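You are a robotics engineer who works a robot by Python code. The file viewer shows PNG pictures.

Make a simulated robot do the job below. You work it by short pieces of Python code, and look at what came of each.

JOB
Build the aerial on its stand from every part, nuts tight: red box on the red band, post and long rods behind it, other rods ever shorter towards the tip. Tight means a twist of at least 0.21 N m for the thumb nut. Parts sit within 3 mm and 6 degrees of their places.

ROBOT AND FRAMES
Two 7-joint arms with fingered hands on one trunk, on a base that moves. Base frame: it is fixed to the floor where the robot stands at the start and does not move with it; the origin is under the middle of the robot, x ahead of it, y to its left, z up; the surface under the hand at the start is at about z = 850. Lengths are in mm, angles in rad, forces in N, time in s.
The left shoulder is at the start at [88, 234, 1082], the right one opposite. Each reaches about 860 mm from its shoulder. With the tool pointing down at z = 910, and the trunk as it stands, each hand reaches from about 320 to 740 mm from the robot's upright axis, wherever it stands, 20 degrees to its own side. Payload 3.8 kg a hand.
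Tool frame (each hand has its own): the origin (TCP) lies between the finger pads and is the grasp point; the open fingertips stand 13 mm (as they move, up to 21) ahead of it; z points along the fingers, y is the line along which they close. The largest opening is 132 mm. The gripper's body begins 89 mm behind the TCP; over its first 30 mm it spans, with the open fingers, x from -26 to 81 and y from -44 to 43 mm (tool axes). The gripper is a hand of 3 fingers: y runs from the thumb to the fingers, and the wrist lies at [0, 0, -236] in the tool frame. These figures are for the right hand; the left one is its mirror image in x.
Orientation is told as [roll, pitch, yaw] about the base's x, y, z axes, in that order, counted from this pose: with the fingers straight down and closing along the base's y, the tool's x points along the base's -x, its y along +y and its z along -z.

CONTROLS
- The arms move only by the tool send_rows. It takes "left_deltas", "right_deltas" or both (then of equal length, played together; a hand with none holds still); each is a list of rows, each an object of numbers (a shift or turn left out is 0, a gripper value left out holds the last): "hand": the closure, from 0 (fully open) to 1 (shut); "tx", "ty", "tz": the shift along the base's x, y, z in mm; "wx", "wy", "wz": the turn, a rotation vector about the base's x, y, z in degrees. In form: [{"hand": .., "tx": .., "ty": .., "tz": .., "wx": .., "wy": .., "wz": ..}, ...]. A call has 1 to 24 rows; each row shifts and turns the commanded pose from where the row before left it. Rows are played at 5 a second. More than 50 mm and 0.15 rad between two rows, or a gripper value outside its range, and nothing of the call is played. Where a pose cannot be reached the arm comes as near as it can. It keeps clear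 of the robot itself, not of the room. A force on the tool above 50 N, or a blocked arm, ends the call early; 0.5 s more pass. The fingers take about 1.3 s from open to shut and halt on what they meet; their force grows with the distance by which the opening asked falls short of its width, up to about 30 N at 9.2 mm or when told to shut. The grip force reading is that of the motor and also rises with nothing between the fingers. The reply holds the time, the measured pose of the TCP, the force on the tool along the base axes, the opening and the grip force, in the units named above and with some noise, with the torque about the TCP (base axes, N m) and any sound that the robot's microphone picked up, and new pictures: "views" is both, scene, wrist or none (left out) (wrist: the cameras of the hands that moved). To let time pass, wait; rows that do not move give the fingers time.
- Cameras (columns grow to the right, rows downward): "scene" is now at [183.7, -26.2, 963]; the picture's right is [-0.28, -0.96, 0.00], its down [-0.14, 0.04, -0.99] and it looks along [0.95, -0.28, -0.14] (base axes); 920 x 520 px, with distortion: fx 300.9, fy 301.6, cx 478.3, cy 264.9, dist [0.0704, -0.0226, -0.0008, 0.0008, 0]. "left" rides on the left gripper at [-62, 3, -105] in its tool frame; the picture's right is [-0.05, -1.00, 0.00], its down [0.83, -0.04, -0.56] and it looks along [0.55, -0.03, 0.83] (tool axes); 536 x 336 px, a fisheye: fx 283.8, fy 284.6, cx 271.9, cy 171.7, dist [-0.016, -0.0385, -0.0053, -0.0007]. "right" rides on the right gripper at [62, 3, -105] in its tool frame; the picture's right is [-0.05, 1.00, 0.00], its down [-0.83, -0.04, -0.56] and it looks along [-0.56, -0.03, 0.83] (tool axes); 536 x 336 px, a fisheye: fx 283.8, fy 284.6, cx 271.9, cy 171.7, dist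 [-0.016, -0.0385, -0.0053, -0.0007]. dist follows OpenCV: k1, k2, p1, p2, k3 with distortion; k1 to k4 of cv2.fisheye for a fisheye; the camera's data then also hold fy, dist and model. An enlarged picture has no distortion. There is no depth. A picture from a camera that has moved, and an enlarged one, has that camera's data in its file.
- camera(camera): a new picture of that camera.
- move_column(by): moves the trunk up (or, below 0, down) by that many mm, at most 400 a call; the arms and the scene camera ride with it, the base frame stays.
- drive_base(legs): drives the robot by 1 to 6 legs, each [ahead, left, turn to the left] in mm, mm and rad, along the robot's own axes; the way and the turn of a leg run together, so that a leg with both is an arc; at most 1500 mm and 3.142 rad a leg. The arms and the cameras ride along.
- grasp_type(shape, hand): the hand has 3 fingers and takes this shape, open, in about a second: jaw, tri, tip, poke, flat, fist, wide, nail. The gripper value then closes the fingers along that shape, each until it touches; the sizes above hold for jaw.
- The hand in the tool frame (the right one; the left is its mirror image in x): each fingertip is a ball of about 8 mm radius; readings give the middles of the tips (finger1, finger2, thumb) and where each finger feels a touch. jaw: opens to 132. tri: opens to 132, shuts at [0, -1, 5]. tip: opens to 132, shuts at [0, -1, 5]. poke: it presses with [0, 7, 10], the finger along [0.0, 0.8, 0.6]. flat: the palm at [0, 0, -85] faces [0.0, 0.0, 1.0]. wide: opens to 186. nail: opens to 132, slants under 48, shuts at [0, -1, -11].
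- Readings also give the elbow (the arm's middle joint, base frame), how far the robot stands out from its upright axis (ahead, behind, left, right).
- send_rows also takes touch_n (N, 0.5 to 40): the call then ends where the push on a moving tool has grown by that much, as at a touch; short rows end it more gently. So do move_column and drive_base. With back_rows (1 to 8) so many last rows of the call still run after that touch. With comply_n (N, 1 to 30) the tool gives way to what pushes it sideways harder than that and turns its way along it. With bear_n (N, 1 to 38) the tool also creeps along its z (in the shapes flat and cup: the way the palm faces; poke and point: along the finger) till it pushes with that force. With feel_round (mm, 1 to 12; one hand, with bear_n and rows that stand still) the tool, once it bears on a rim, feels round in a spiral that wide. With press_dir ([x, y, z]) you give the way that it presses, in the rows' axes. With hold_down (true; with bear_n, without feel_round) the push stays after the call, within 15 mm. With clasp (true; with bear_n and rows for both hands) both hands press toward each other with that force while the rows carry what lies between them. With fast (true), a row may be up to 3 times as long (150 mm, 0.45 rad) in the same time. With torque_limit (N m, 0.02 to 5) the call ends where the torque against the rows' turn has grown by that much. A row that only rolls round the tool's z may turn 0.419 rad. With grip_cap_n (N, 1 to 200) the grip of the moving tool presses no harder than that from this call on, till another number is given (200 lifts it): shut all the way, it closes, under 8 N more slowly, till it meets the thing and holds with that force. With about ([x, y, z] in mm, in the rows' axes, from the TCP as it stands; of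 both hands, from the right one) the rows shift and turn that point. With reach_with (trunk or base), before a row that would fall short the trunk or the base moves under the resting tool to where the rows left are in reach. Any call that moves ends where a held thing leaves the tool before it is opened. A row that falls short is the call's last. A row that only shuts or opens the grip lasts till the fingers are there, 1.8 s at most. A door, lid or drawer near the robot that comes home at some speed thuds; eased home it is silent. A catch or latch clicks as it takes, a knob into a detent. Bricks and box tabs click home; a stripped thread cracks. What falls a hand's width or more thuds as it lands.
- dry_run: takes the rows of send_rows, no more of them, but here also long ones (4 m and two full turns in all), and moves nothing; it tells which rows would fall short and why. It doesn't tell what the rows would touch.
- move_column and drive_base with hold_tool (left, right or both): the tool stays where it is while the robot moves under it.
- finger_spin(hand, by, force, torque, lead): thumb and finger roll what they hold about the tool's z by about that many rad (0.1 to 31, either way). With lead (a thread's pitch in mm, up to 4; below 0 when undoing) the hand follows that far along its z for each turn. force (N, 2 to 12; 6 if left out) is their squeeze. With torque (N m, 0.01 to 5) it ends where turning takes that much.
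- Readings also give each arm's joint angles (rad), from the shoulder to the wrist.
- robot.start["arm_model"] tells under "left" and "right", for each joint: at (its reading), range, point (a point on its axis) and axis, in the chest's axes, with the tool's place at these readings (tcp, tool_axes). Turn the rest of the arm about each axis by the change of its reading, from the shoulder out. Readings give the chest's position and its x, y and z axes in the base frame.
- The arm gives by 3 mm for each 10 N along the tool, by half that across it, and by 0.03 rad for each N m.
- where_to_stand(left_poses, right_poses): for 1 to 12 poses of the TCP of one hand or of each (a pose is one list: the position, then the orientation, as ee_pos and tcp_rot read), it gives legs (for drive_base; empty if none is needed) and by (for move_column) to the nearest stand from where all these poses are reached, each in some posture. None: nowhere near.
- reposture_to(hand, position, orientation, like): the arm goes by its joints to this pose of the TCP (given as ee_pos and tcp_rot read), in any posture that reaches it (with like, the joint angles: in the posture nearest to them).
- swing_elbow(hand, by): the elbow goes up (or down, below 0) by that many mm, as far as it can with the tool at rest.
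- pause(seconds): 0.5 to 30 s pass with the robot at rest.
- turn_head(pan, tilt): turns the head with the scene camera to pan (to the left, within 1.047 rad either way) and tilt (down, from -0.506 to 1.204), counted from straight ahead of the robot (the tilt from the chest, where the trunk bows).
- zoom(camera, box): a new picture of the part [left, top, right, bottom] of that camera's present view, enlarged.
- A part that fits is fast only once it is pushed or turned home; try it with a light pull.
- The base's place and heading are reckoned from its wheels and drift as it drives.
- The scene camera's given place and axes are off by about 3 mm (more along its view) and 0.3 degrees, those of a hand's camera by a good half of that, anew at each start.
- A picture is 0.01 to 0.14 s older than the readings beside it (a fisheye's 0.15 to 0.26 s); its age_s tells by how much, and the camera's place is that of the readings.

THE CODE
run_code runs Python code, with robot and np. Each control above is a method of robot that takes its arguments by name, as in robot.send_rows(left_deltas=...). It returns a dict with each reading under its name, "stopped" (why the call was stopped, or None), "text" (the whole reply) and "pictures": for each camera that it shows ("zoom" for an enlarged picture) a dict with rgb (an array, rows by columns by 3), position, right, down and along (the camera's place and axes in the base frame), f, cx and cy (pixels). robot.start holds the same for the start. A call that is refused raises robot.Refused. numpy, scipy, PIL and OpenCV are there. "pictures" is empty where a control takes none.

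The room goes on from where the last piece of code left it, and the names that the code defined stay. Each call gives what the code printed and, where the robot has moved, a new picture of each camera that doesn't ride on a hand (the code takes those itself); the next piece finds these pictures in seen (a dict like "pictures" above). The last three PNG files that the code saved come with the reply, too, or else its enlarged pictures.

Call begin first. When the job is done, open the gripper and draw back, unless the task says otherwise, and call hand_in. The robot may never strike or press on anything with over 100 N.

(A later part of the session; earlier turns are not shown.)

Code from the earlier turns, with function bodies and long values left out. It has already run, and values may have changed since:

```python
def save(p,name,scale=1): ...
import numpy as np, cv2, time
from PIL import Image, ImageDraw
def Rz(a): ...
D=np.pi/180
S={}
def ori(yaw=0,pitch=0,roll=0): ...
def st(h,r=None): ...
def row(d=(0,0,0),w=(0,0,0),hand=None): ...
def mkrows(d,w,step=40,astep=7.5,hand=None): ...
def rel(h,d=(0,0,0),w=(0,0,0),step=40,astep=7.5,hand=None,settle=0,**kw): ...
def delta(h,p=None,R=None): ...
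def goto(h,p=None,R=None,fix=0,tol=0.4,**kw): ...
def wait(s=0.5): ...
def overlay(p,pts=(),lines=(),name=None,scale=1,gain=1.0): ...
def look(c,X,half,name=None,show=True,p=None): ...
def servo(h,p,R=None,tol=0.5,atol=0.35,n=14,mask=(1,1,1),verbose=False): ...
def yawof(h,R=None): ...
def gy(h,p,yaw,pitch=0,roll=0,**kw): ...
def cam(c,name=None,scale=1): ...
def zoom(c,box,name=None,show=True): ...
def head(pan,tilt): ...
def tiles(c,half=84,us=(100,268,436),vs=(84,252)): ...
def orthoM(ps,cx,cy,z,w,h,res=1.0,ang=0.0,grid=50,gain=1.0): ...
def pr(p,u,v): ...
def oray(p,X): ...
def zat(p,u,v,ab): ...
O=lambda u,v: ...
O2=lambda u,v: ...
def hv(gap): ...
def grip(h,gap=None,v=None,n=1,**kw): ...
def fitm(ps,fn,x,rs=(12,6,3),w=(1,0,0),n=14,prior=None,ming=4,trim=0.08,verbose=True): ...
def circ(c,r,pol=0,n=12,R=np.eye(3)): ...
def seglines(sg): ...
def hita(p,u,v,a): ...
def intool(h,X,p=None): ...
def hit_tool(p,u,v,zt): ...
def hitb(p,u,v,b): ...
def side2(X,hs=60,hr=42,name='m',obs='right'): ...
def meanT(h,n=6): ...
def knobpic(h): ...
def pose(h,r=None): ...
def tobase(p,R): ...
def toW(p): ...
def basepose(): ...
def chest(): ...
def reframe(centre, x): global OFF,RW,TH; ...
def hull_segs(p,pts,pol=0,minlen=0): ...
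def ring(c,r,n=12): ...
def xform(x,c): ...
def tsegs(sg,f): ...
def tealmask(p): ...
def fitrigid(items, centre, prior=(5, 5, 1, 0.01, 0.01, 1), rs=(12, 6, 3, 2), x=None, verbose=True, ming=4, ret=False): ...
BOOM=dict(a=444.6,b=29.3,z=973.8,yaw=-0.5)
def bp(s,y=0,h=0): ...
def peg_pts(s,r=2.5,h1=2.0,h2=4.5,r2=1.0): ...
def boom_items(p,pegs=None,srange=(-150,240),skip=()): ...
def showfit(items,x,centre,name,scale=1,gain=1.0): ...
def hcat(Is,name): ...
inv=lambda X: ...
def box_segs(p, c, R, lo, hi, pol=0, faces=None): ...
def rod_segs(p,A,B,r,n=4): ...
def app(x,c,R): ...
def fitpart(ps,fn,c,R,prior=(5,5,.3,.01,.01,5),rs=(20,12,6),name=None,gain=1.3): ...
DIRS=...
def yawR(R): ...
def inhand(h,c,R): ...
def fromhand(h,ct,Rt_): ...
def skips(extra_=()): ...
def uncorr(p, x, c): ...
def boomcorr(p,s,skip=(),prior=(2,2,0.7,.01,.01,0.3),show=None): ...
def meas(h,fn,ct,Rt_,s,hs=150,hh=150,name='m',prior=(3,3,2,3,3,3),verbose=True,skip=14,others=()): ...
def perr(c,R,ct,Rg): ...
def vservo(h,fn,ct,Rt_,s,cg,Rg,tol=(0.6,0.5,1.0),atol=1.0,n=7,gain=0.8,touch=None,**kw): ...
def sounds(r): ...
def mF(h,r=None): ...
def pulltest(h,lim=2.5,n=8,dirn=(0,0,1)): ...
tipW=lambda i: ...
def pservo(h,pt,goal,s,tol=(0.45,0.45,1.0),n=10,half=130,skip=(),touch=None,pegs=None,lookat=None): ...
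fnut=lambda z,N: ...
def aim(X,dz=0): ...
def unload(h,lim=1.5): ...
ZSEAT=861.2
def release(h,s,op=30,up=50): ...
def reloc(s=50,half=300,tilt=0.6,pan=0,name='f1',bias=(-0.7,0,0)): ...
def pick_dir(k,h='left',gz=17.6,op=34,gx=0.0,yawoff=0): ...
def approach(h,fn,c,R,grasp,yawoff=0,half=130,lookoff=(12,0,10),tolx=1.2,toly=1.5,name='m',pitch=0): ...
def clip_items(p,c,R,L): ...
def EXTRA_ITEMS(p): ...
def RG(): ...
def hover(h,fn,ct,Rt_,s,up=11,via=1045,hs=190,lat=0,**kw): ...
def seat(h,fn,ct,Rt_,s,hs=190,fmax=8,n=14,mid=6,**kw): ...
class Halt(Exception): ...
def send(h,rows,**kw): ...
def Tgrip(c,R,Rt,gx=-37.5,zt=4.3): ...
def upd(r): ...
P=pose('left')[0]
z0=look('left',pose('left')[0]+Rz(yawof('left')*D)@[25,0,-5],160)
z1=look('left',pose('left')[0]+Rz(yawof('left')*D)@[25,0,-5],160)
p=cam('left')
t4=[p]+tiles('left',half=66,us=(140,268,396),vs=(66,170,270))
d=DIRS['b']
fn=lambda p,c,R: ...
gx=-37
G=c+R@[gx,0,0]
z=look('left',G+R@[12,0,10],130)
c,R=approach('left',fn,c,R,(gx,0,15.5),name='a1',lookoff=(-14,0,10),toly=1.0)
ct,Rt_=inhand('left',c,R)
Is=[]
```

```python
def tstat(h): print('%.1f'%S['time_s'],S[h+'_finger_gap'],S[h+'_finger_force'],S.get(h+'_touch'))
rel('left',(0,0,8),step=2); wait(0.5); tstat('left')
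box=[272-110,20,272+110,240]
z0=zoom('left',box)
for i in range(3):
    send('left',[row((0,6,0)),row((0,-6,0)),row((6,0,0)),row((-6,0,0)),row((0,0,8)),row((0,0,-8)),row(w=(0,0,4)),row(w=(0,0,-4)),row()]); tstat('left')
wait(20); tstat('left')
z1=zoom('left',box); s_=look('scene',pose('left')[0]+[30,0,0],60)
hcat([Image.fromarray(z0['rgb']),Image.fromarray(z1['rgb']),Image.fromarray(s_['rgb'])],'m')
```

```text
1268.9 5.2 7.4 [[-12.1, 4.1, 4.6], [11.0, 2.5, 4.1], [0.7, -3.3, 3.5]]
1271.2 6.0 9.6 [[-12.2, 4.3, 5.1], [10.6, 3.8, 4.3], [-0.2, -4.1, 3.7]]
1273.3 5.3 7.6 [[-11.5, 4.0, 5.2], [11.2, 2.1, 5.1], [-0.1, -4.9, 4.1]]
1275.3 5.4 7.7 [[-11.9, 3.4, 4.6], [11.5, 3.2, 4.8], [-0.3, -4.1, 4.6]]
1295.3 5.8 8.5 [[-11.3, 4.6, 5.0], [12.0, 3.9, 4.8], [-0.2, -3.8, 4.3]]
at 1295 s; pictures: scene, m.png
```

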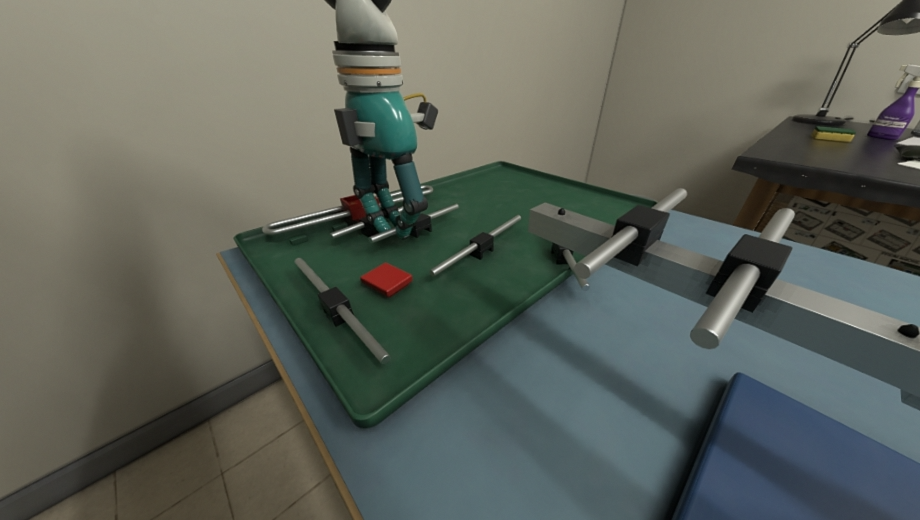

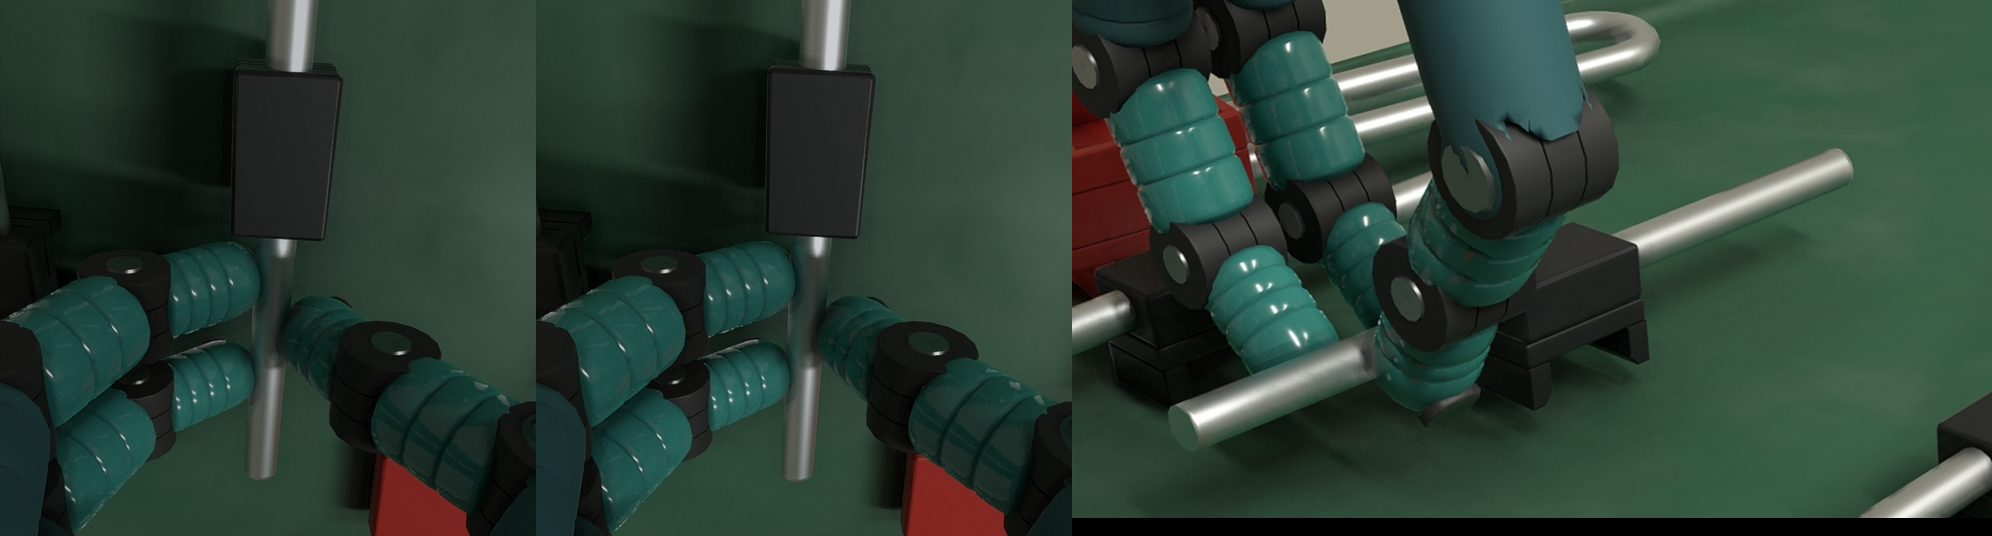

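```python
src=r'''
def carry(h,p,R=None,step=14,astep=3):
    d,w=delta(h,p,R); rows=mkrows(d,w,step,astep)
    for i in range(0,len(rows),12):
        send(h,rows[i:i+12]); t=S.get(h+'_touch')
        try: zs=[q[2] for q in t]
        except Exception: zs=None
        if zs is None or min(zs)<2.0 or max(zs)>8: raise Halt('grip changed: %s'%t)
    tstat(h)
'''
open('/workdir/lib31.py','w').write(src); exec(src)
FLIP=0; s=75; Rg=RG()
c,R=fromhand('left',ct,Rt_); z=look('left',c+R@[-14,0,10],130); c,R=fitpart([z],fn,c,R,prior=(3,3,.3,.3,.5,3),rs=(12,6)); ct,Rt_=inhand('left',c,R); print(ct)
Rt=Rg@Rt_.T; T=bp(s+7,0,32)-Rt@ct
P=pose('left')[0]; carry('left',[P[0],P[1],900]); carry('left',[430,380,1030],Rt); carry('left',[T[0],T[1],1030],Rt); aim(bp(s),0.1); carry('left',T,Rt,step=5); wait(0.7)
KW=dict(prior=(3,3,2,2,2,3))
c,R,ct,Rt_=meas('left',fn,ct,Rt_,s,hs=190,**KW); print(ct,perr(c,R,bp(s+7,0,30),Rg))
```

```text
part [476.4  483.57 868.55] [0.13 0.76 6.26] sd [0.12 0.09 0.24 0.29 0.41 0.12] 36/43
[-33.77  -2.95  15.32]
1296.2 5.4 5.4 [[-11.1, 3.3, 4.9], [11.5, 4.1, 4.4], [0.7, -5.1, 4.6]]
1299.0 5.3 6.5 [[-11.1, 3.1, 5.5], [11.1, 2.8, 5.1], [-0.4, -5.6, 4.3]]
1303.8 5.3 6.4 [[-10.5, 3.8, 6.1], [10.6, 2.7, 5.4], [-0.1, -5.9, 5.1]]
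1306.2 5.3 6.1 [[-11.0, 2.7, 5.3], [11.1, 3.0, 4.9], [0.1, -4.5, 5.1]]
  boom [-0.2   0.19 -0.41 -0.11] [0.06 0.11 0.24 0.04] 77/84
  boom [-0.49 -0.26 -0.74 -0.01] [0.15 0.07 0.09 0.06] 56/59
part [ 447.55  112.32 1002.04] [ 0.98  0.26 -0.98] sd [0.09 0.1  0.07 0.5  0.27 0.11] 48/61
[-36.21  -1.92  17.81] (array([-2.22, -0.52,  2.16]), array([-0.98, -0.25,  0.33]))
at 1307 s; pictures: scene, m.png
```

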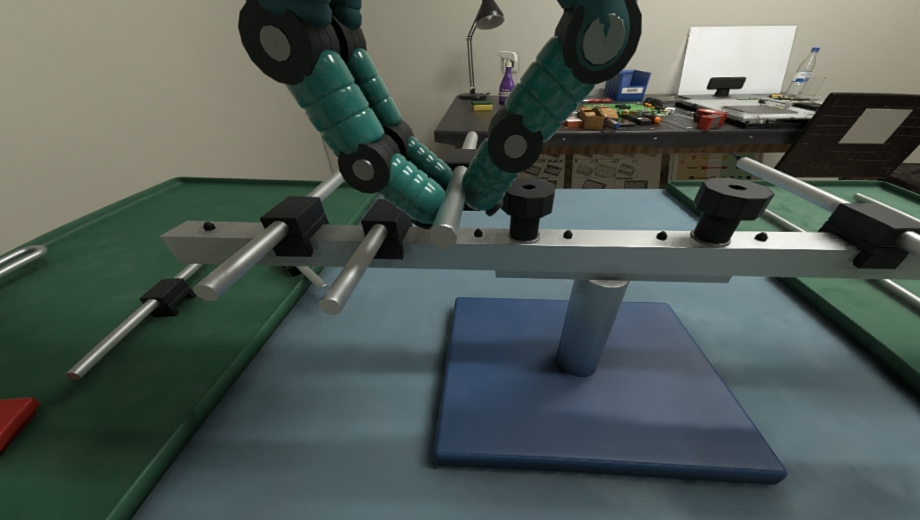

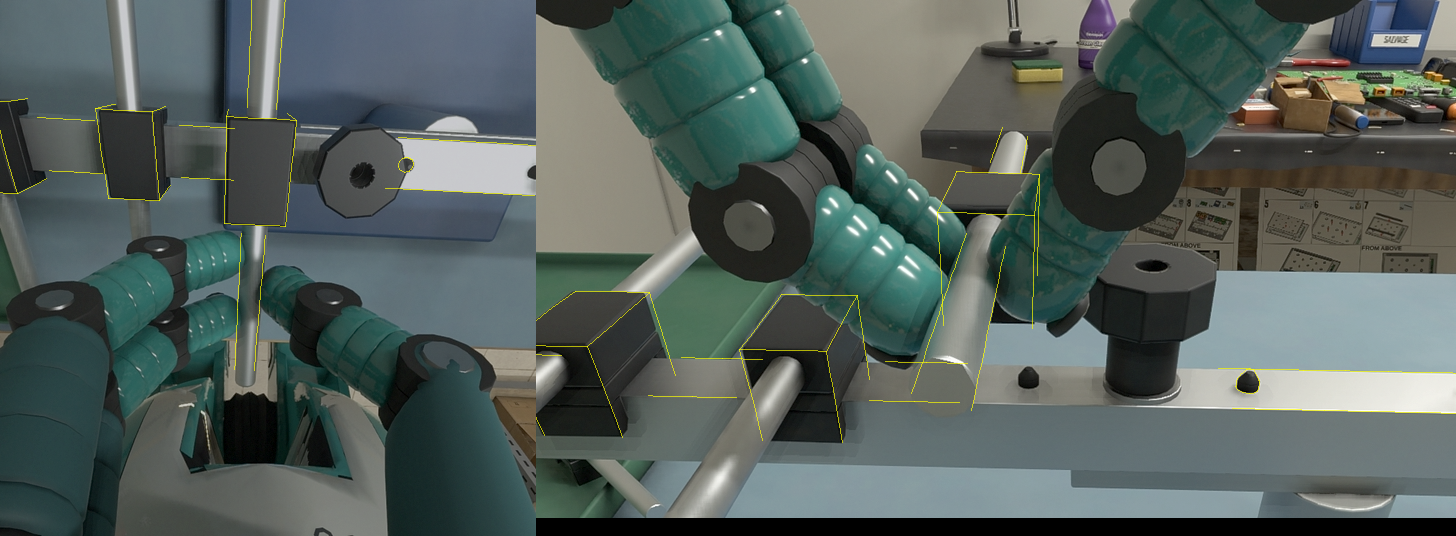

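```python
e,w=perr(c,R,bp(s+4,0,20),Rg); rel('left',e,step=2,settle=2,touch_n=1.5); wait(0.5)
c,R,ct,Rt_=vservo('left',fn,ct,Rt_,s,bp(s+1,0,11.5),Rg,hs=190,tol=(0.7,0.7,1.0),atol=2,touch=1.5,n=6,**KW); tstat('left')
```

```text
part [445.49 108.59 993.79] [ 1.94  0.56 -0.91] sd [0.09 0.15 0.08 0.66 0.31 0.08] 48/55
   e [-0.23 -2.8  -8.09] w [-1.95 -0.53  0.27] F [ 0.38 -0.18  0.4 ]
part [444.37 106.83 986.79] [ 1.48  2.57 -0.33] sd [0.08 0.16 0.06 0.68 0.24 0.07] 63/75
   e [ 0.9  -1.03 -1.09] w [-1.5  -2.55 -0.29] F [ 0.27  0.73 -0.9 ]
part [445.41 105.95 985.29] [ 0.11  1.   -0.35] sd [0.09 0.08 0.06 0.42 0.24 0.06] 58/75
   e [-0.15 -0.15  0.41] w [-0.12 -1.   -0.3 ] F [ 0.06  0.13 -0.3 ]
1313.0 4.4 4.4 [[-12.7, 3.2, 5.9], [11.4, 3.4, 5.2], [-0.1, -5.5, 5.3]]
at 1313 s; pictures: scene, m.png
```

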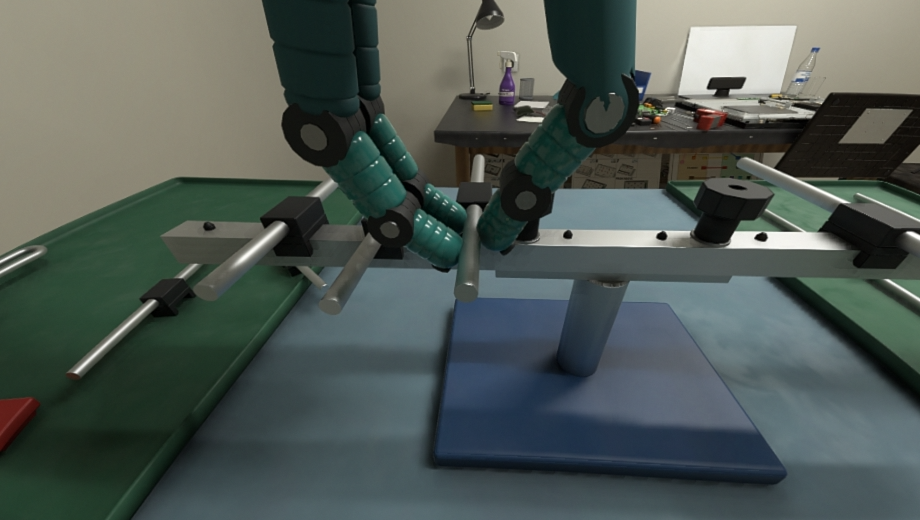

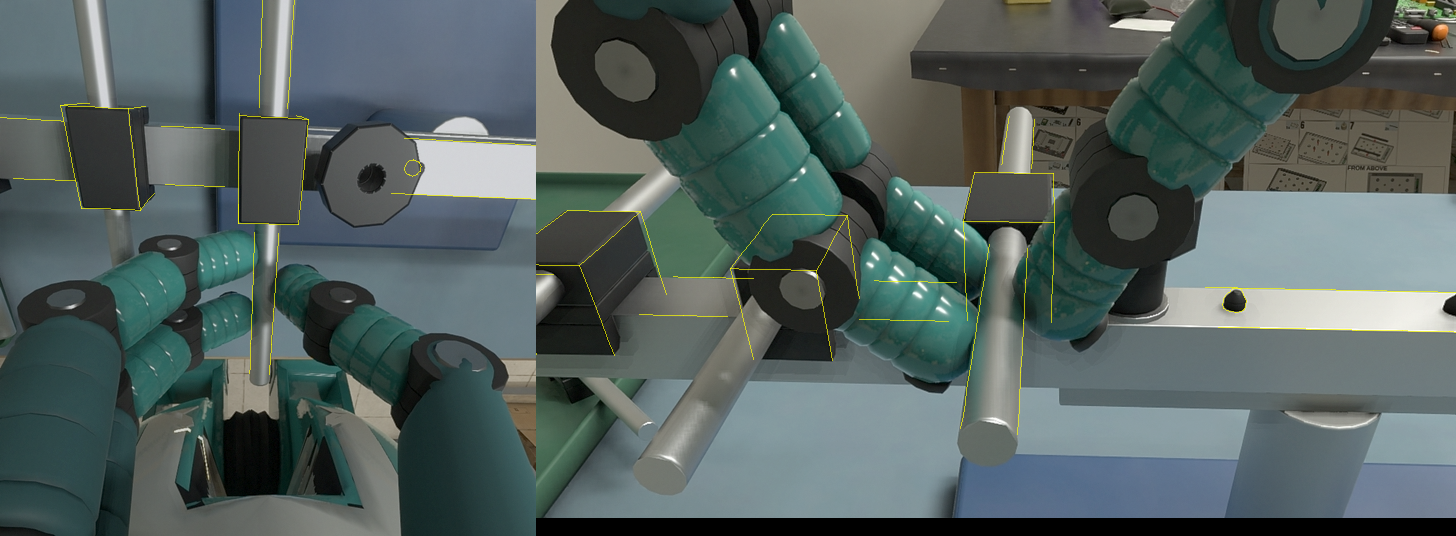

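```python
rel('left',(0,-0.6,0))
snap,c,R,ct,Rt_=seat('left',fn,ct,Rt_,s,hs=190,fmax=1.2,n=7,**KW); tstat('left')
```

```text
part [444.08 104.15 980.93] [-1.62  1.08 -1.  ] sd [0.1  0.12 0.07 0.55 0.22 0.07] 55/75
   e [ 1.17  0.65 -0.73] w [ 1.61 -1.1   0.34] F [ 0.66  0.23 -0.4 ]
part [445.09 105.44 979.25] [ 0.2   1.39 -0.04] sd [0.06 0.16 0.06 0.66 0.2  0.07] 68/85
   e [ 0.16 -0.65  0.95] w [-0.21 -1.38 -0.61] F [-0.11  0.6  -0.7 ]
part [445.59 104.94 980.27] [-1.9   0.25 -0.27] sd [0.08 0.22 0.07 0.93 0.26 0.08] 64/84
   e [-0.34 -0.15 -0.07] w [ 1.9  -0.27 -0.39] F [-0.19 -0.07  0.1 ]
part [445.69 105.2  974.19] [-0.34  0.15 -0.25] sd [0.07 0.15 0.06 0.65 0.22 0.06] 74/83
snap False off [ 0.44  0.4  -0.01] ct [-34.38   0.32  18.18] [[-10.9, 2.8, 6.2], [10.9, 2.9, 4.9], [-0.4, -5.9, 4.6]]
1324.4 5.0 6.1 [[-10.9, 2.8, 6.2], [10.9, 2.9, 4.9], [-0.4, -5.9, 4.6]]
at 1324 s; pictures: scene, m.png
```

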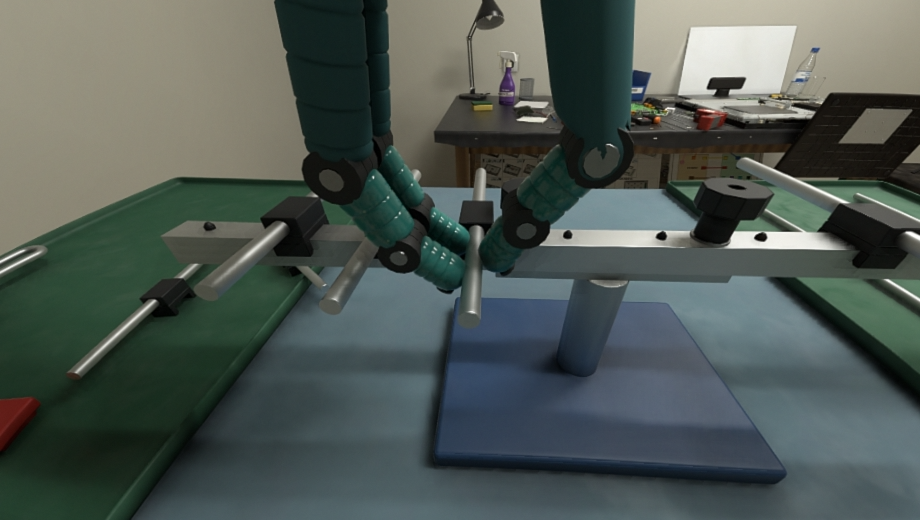

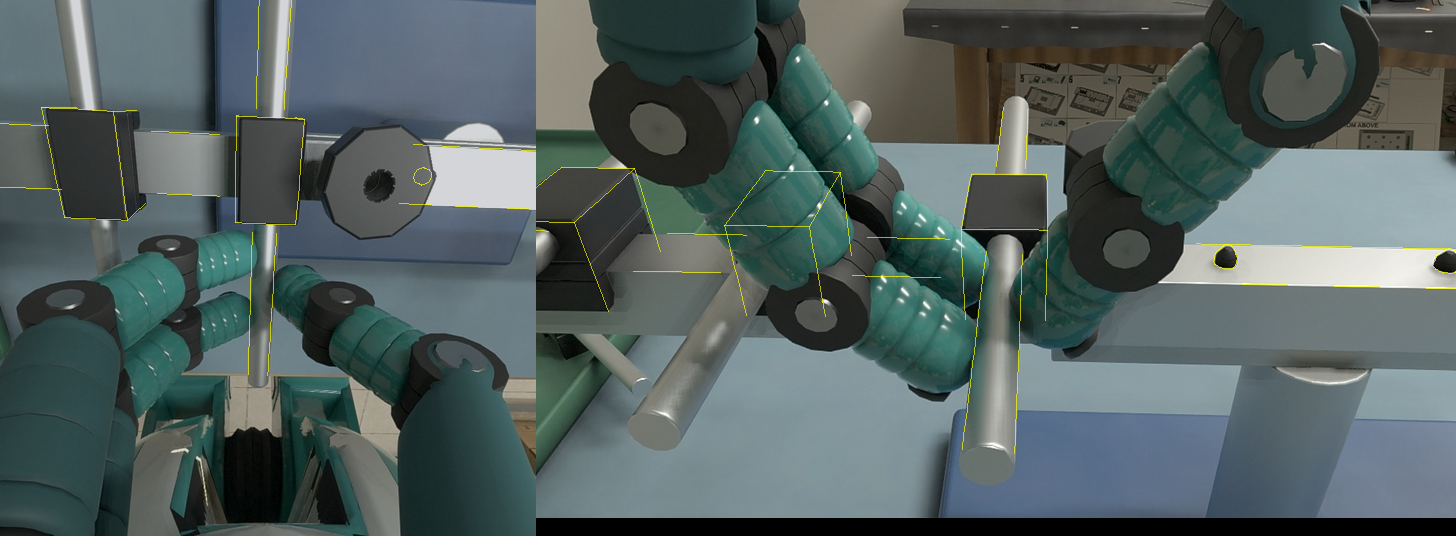

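```python
import os
import re
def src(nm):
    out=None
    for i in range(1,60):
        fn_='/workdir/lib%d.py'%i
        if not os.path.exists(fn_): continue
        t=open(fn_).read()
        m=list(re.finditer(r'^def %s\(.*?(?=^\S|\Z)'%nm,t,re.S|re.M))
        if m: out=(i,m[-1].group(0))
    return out
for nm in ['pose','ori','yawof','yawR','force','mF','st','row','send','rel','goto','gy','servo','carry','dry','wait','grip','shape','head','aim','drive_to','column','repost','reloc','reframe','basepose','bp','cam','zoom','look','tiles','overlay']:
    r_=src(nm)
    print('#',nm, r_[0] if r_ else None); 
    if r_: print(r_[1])
```

```text
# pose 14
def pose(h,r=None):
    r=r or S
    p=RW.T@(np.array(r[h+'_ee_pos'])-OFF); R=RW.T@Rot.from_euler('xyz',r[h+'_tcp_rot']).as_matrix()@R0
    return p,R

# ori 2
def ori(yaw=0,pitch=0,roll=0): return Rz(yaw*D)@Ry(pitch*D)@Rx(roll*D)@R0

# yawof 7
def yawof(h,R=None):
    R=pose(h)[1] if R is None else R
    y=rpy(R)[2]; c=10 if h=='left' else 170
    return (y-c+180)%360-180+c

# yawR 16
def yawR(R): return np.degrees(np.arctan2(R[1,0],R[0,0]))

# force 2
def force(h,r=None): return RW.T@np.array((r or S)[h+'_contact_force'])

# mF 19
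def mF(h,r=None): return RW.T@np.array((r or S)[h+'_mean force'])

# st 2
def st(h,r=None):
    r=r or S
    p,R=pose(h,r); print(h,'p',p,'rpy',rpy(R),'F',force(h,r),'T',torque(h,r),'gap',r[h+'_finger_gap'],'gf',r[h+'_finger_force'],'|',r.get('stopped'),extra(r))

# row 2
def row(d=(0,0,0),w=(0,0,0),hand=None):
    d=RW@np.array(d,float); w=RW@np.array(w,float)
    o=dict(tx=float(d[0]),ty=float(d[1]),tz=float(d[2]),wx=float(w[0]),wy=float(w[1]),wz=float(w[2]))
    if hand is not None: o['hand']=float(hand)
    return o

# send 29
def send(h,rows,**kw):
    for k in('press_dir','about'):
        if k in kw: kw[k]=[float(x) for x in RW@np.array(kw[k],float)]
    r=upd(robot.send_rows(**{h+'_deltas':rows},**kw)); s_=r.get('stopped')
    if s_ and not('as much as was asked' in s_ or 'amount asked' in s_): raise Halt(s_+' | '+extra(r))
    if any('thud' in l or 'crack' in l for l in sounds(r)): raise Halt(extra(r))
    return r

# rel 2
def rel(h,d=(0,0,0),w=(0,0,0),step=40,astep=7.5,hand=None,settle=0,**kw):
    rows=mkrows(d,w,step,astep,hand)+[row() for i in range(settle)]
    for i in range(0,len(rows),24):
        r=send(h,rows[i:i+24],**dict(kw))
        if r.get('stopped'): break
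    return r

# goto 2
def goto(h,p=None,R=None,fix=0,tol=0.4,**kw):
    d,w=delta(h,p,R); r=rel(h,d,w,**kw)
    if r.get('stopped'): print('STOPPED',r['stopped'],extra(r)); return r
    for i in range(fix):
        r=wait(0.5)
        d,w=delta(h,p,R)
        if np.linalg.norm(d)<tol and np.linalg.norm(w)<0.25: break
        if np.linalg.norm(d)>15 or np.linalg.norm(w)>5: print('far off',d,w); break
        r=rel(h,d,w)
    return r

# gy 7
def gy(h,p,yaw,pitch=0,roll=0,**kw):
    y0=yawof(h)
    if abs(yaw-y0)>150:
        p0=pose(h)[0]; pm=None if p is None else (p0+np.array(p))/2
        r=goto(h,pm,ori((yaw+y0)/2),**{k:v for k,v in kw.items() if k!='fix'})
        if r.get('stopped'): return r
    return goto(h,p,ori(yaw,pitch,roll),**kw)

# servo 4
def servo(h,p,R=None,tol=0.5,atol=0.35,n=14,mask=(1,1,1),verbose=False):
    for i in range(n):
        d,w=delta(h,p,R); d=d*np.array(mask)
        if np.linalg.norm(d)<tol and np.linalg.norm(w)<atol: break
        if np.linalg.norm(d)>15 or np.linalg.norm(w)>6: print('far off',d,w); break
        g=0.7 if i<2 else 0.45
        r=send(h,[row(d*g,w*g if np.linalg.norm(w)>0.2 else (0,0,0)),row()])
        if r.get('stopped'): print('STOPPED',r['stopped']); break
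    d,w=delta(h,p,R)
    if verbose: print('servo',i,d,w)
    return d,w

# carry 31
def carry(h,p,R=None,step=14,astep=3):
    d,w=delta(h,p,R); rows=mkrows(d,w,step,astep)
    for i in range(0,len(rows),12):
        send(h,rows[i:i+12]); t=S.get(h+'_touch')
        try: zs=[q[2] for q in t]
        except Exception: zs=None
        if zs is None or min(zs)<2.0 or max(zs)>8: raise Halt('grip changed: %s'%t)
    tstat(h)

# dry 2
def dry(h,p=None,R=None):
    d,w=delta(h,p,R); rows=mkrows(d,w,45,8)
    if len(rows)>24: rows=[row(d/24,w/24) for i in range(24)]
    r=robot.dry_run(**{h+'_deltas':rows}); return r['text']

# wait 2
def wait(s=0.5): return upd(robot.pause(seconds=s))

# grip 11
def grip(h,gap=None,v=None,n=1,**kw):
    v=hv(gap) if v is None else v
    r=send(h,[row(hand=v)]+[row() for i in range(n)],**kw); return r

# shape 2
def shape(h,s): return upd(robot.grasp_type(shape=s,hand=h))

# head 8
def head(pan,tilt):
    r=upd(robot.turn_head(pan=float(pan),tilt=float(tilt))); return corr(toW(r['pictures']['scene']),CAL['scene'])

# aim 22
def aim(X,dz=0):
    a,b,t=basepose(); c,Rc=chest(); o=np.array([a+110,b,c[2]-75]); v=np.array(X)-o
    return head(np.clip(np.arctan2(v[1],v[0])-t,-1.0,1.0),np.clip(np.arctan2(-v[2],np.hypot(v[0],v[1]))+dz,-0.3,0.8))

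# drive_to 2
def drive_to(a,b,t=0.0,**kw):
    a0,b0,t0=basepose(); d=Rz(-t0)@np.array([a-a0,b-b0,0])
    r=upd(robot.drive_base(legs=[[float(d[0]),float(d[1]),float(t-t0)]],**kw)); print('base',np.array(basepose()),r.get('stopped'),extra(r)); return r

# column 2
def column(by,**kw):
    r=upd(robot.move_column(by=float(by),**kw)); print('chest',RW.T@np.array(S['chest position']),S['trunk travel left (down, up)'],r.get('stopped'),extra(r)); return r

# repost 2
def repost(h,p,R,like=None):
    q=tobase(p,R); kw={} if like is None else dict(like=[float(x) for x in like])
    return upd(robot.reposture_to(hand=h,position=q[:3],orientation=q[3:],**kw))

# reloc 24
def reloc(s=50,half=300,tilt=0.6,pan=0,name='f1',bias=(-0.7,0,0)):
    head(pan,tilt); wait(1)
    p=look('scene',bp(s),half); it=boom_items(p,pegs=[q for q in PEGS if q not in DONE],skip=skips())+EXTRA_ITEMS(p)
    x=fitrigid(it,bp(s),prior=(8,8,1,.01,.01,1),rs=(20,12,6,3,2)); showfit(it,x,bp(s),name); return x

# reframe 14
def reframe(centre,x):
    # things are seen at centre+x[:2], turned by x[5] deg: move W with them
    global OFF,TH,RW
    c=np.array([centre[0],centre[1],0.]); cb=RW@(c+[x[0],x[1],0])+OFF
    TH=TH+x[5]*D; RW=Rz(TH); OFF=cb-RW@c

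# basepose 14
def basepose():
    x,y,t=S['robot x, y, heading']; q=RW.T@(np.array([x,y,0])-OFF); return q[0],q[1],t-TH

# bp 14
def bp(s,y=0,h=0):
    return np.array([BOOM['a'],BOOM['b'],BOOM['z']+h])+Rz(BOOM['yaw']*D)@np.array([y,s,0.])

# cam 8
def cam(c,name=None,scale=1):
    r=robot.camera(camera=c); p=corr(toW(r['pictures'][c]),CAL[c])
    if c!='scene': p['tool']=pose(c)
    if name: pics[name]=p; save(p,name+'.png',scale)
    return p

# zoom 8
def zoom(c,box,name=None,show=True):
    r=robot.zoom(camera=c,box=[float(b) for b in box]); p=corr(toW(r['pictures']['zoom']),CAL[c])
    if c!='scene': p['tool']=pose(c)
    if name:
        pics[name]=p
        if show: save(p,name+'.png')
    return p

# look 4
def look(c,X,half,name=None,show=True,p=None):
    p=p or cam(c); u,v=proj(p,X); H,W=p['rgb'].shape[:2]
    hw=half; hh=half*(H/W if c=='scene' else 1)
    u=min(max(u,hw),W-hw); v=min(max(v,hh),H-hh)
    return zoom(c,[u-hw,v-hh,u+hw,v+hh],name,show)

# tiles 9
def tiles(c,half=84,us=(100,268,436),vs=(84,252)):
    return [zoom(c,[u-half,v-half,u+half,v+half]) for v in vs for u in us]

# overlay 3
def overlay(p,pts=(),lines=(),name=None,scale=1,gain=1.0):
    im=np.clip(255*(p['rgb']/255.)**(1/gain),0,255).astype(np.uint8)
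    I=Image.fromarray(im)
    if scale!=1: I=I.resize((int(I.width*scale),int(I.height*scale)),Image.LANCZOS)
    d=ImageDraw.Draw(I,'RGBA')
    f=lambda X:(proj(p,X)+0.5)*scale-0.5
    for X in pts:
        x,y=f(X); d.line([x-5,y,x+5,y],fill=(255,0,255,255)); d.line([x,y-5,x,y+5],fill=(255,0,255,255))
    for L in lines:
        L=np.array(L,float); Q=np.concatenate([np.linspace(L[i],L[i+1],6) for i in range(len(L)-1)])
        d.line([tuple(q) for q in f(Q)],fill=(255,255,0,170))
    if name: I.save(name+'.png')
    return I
at 1324 s; pictures: none, as the robot has not moved
```

```python
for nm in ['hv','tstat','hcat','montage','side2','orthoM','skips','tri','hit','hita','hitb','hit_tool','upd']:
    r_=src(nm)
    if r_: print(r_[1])
print(S['text'])
h='left'
grip(h,18,n=2); st(h)
rel(h,(0,0,25),step=6); wait(0.5); st(h)
p1=look(h,bp(75,0,10),150); p2=look('scene',bp(60,0,10),120)
hcat([overlay(p1),overlay(p2)],'v')
print(S['text'])
```

```text
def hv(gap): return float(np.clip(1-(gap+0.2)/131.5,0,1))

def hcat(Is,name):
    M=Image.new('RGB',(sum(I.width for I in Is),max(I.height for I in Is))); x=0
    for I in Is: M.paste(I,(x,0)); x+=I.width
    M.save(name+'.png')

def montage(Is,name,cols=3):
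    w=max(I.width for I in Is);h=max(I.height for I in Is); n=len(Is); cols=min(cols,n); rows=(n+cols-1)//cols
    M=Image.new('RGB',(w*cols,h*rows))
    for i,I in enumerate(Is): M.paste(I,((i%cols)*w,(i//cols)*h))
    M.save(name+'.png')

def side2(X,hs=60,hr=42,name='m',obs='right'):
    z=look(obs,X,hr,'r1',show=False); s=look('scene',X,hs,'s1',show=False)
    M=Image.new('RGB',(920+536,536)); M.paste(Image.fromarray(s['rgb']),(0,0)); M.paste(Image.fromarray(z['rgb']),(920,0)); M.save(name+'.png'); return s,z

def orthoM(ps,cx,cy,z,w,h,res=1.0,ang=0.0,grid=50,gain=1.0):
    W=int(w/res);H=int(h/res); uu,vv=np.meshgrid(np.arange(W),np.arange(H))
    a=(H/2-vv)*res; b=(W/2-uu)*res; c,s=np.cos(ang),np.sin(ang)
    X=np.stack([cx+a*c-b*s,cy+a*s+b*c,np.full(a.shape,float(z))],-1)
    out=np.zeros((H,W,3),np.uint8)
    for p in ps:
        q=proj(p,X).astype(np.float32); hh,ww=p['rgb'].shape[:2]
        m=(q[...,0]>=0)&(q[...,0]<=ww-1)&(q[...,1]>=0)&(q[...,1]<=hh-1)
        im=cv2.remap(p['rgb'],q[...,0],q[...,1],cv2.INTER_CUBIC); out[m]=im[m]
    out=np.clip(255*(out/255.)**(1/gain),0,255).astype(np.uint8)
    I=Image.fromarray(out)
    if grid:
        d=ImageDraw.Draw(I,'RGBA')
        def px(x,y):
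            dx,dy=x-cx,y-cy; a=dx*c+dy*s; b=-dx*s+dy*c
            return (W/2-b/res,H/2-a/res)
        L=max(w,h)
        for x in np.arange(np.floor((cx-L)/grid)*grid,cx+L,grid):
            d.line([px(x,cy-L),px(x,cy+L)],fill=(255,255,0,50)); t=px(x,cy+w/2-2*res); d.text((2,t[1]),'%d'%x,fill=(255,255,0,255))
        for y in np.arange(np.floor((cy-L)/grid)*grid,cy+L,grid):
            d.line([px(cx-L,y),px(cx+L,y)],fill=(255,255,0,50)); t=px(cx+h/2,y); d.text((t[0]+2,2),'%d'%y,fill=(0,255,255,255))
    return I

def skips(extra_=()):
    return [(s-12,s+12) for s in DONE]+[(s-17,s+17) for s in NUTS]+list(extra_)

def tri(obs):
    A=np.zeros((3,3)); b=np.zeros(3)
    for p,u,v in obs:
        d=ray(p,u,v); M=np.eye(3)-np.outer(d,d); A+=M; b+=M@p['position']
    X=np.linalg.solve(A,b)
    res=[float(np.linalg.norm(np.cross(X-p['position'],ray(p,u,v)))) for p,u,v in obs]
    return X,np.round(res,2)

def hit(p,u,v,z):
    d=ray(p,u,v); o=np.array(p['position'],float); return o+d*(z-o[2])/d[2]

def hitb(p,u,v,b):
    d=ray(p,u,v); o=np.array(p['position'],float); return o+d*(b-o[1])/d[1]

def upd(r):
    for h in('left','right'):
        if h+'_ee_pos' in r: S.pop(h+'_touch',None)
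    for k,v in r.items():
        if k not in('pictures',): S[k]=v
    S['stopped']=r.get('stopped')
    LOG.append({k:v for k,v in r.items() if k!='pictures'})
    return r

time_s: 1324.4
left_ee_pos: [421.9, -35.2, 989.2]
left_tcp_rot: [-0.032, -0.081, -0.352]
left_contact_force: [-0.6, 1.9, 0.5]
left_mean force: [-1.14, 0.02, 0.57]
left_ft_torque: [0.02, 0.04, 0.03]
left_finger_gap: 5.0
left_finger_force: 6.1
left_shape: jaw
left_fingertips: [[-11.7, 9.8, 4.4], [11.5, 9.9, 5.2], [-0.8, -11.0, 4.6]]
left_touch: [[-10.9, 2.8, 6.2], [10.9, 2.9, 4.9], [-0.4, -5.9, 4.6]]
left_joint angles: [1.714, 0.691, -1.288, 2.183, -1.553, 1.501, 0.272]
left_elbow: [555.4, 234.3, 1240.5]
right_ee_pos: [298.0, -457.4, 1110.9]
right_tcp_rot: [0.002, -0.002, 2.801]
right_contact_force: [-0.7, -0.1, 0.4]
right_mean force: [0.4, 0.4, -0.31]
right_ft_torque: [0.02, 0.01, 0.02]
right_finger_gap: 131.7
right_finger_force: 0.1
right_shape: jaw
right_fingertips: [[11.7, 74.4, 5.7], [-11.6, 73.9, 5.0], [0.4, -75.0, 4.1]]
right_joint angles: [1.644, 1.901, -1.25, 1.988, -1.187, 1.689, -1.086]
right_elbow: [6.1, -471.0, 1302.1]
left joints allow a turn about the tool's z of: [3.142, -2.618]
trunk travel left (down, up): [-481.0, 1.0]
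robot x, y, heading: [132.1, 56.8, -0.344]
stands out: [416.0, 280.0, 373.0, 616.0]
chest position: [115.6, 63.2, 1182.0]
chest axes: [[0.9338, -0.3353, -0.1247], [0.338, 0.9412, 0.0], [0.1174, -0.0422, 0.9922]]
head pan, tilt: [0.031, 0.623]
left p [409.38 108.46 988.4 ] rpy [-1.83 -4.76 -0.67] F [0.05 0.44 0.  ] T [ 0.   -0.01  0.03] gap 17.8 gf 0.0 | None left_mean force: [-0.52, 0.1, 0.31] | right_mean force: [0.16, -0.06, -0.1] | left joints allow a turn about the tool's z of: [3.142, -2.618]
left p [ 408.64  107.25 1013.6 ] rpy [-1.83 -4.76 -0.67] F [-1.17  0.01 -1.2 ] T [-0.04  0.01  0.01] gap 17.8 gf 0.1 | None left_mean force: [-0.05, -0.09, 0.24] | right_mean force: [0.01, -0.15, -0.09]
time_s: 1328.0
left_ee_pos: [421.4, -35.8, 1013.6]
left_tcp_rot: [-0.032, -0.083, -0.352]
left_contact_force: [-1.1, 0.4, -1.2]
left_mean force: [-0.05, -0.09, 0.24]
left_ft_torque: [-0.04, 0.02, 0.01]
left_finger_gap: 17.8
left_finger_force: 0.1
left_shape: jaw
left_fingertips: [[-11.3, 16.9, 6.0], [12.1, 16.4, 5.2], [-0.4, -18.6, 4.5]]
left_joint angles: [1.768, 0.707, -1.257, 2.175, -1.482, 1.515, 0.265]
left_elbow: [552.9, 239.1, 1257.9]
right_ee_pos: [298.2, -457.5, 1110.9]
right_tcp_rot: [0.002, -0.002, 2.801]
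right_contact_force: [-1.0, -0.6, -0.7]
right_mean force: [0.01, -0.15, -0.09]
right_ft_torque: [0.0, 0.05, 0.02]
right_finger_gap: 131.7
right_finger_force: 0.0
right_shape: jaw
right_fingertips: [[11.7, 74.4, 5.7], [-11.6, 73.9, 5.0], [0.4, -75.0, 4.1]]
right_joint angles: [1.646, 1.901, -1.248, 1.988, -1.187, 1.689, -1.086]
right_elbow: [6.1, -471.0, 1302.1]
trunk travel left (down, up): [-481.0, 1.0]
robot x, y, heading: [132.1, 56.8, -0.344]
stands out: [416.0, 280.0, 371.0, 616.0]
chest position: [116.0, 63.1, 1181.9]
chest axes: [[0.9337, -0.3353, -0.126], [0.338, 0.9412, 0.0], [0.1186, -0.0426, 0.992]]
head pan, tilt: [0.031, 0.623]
at 1328 s; pictures: scene, v.png
```

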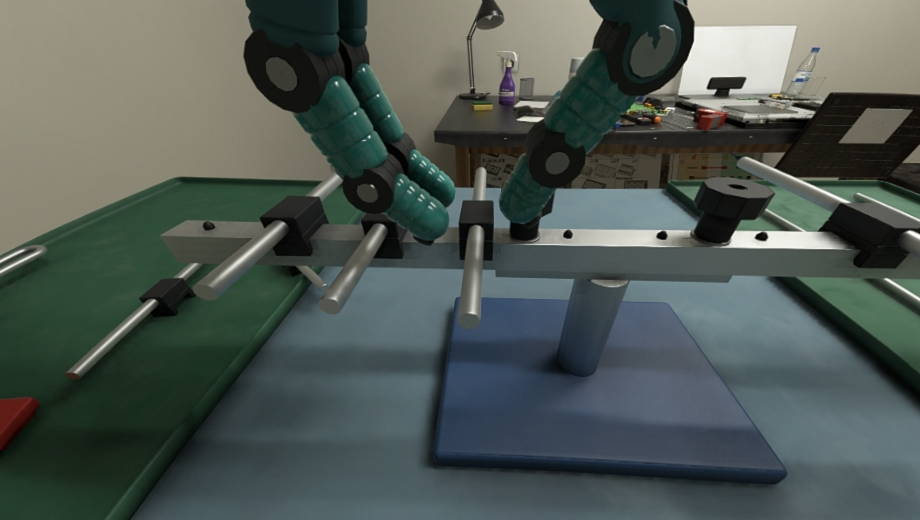

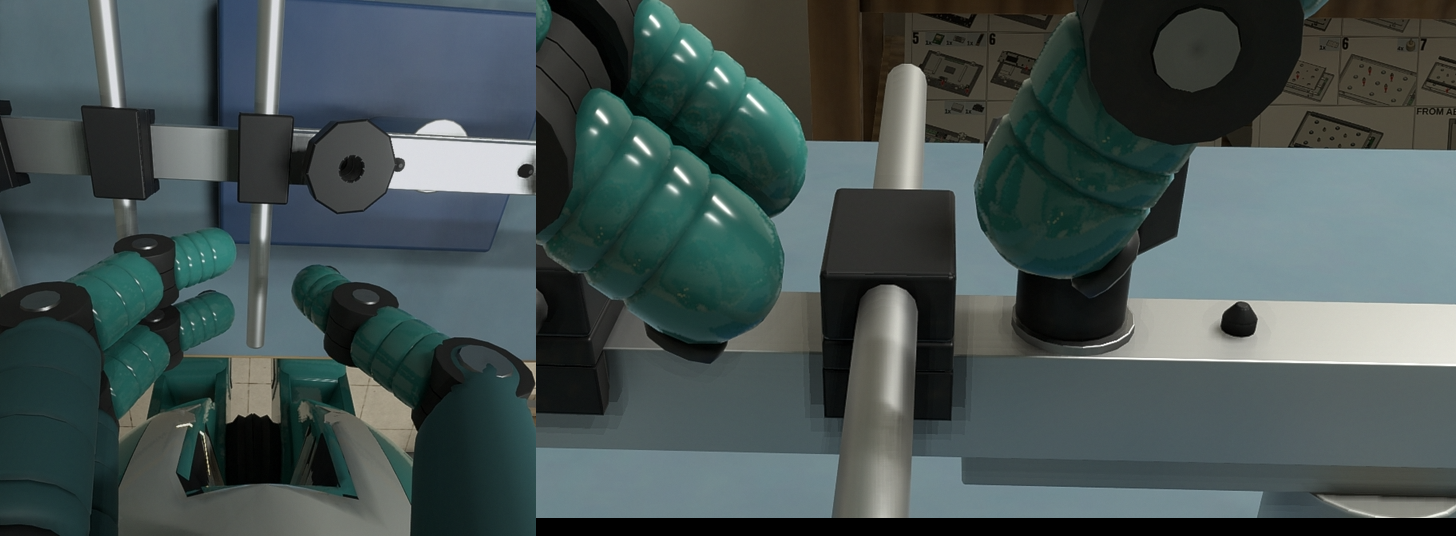

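```python
code='''
def tipPt(h,who):
    t=np.array(S[h+'_fingertips'],float); return t[2] if who=='thumb' else (t[0]+t[1])/2
def over(h,s,who,Rt,ds=0,up=4,top=14.75,gap=50,dy=0,skip=()):
    grip(h,gap,n=2,grip_cap_n=200); pt=tipPt(h,who); goal=bp(s+ds,dy,top+8.5+up)
    P=pose(h)[0]; T=goal-Rt@pt
    if P[2]<T[2]+22: rel(h,(0,0,T[2]+22-P[2]),step=10)
    goto(h,[T[0],T[1],max(P[2],T[2]+22)],Rt,step=15,astep=4); goto(h,T+[0,0,22],Rt,step=15); servo(h,T+[0,0,22],Rt,tol=1.0,n=3)
    r=goto(h,T,Rt,step=4,touch_n=2.5)
    if r.get('stopped'): st(h); return None
    wait(0.5); pt=tipPt(h,who)
    e=pservo(h,pt,goal,s,tol=(0.8,0.8,1.5),n=4,skip=[(s-14,s+14)]+list(skip),touch=2.5,half=150)
    return pt
def pressdown(h,fmax=8,n=14):
    snap=False
    for i in range(n):
        r=send(h,[row((0,0,-1)),row(),row(),row()]); F=mF(h); snap=snap or any('snap' in l or 'click' in l for l in sounds(r))
        if F[2]>0.8 or snap: print(i,'F',F,sounds(r),S.get(h+'_touch'))
        if F[2]>fmax or snap: break
    return snap
'''
open('/workdir/lib32.py','w').write(code); exec(code)
rel(h,(0,0,15),step=8)
pt=over(h,75,'fingers',ori(BOOM['yaw'],0,-5),ds=2.5); st(h); print(pt)
p2=look('scene',bp(60,0,10),150); save(p2,'v.png')
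```

```text
e [-2.05 -1.19  1.68] x [0.46 0.75 0.14] [0.11 0.16 0.18] 77 82 F [-0.02 -0.85  0.8 ]
   e [ 1.98  0.77 -2.06] x [ 0.46  1.21 -0.33] [0.1  0.15 0.18] 81 86 F [-0.17  0.47 -0.2 ]
   e [-1.28  0.67  0.72] x [-0.51  0.65  0.58] [0.11 0.15 0.18] 76 84 F [ 0.45 -0.37 -0.4 ]
   e [ 0.78  2.12 -0.34] x [ 0.63  1.67 -0.68] [0.1  0.15 0.18] 79 89 F [ 0.08 -0.82  0.7 ]
left p [ 444.65   74.17 1009.1 ] rpy [-4.93  0.11 -0.61] F [ 0.08 -0.82  0.7 ] T [0.02 0.04 0.01] gap 49.6 gf 0.1 | None left_mean force: [0.06, 0.18, 0.07] | right_mean force: [-0.03, 0.2, -0.26]
[-0.15 33.25  5.15]
at 1340 s; pictures: scene, m.png, v.png
```

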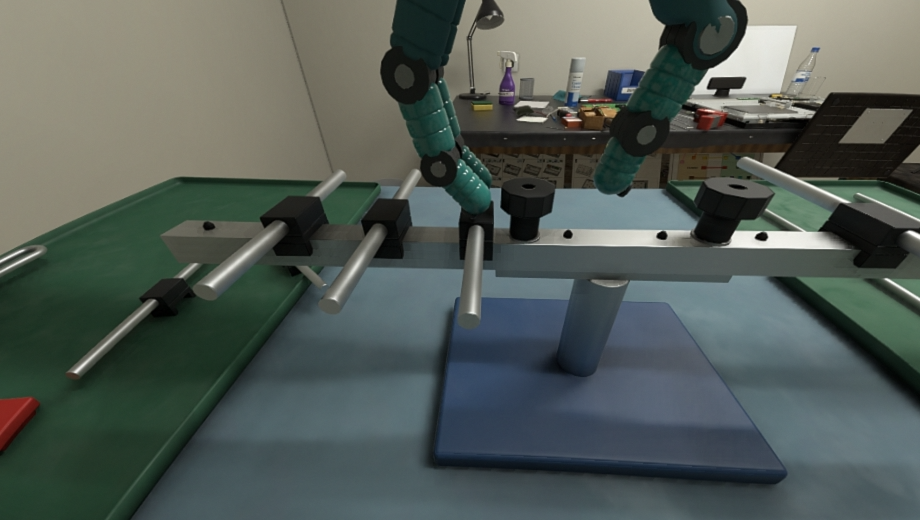

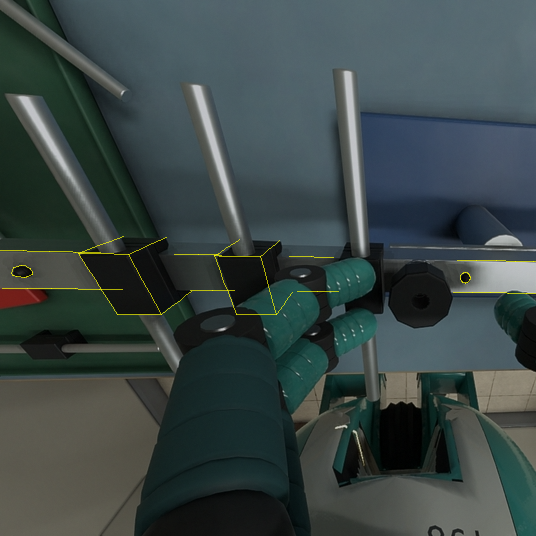

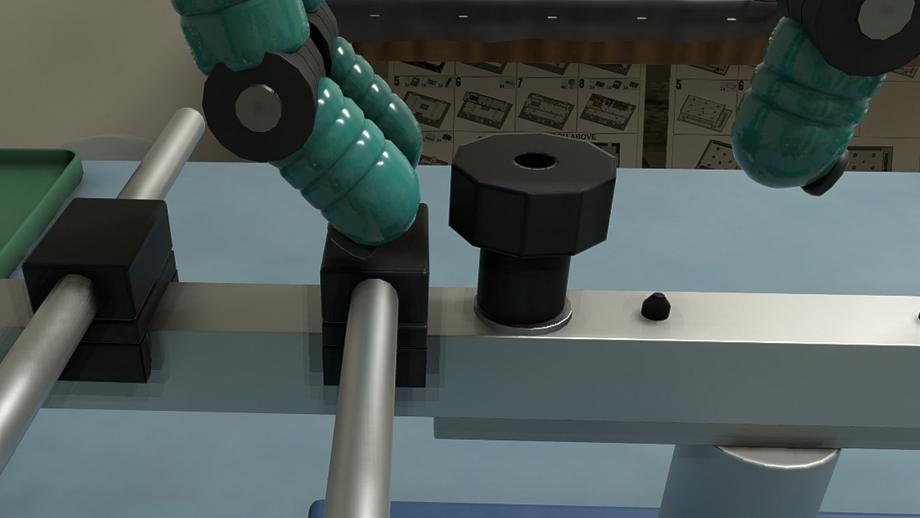

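```python
snap=pressdown(h,8,14); print(snap); st(h)
p2=look('scene',bp(60,0,10),150); save(p2,'v.png')
```

```text
3 F [-0.75  0.06  2.31] ['heard: snap'] [[-10.6, 34.8, 13.9], [11.1, 32.3, 14.6], None]
True
left p [ 445.72   76.24 1006.6 ] rpy [-4.81 -0.11 -0.49] F [0.15 0.48 2.8 ] T [ 0.09 -0.02  0.02] gap 50.4 gf 0.1 | None left_mean force: [-0.69, 0.31, 2.31] | left_touch: [[-10.6, 34.8, 13.9], [11.1, 32.3, 14.6], -] | right_mean force: [0.14, 0.03, 0.09] | left joints allow a turn about the tool's z of: [2.967, -2.967] | heard: snap
at 1344 s; pictures: scene, v.png
```

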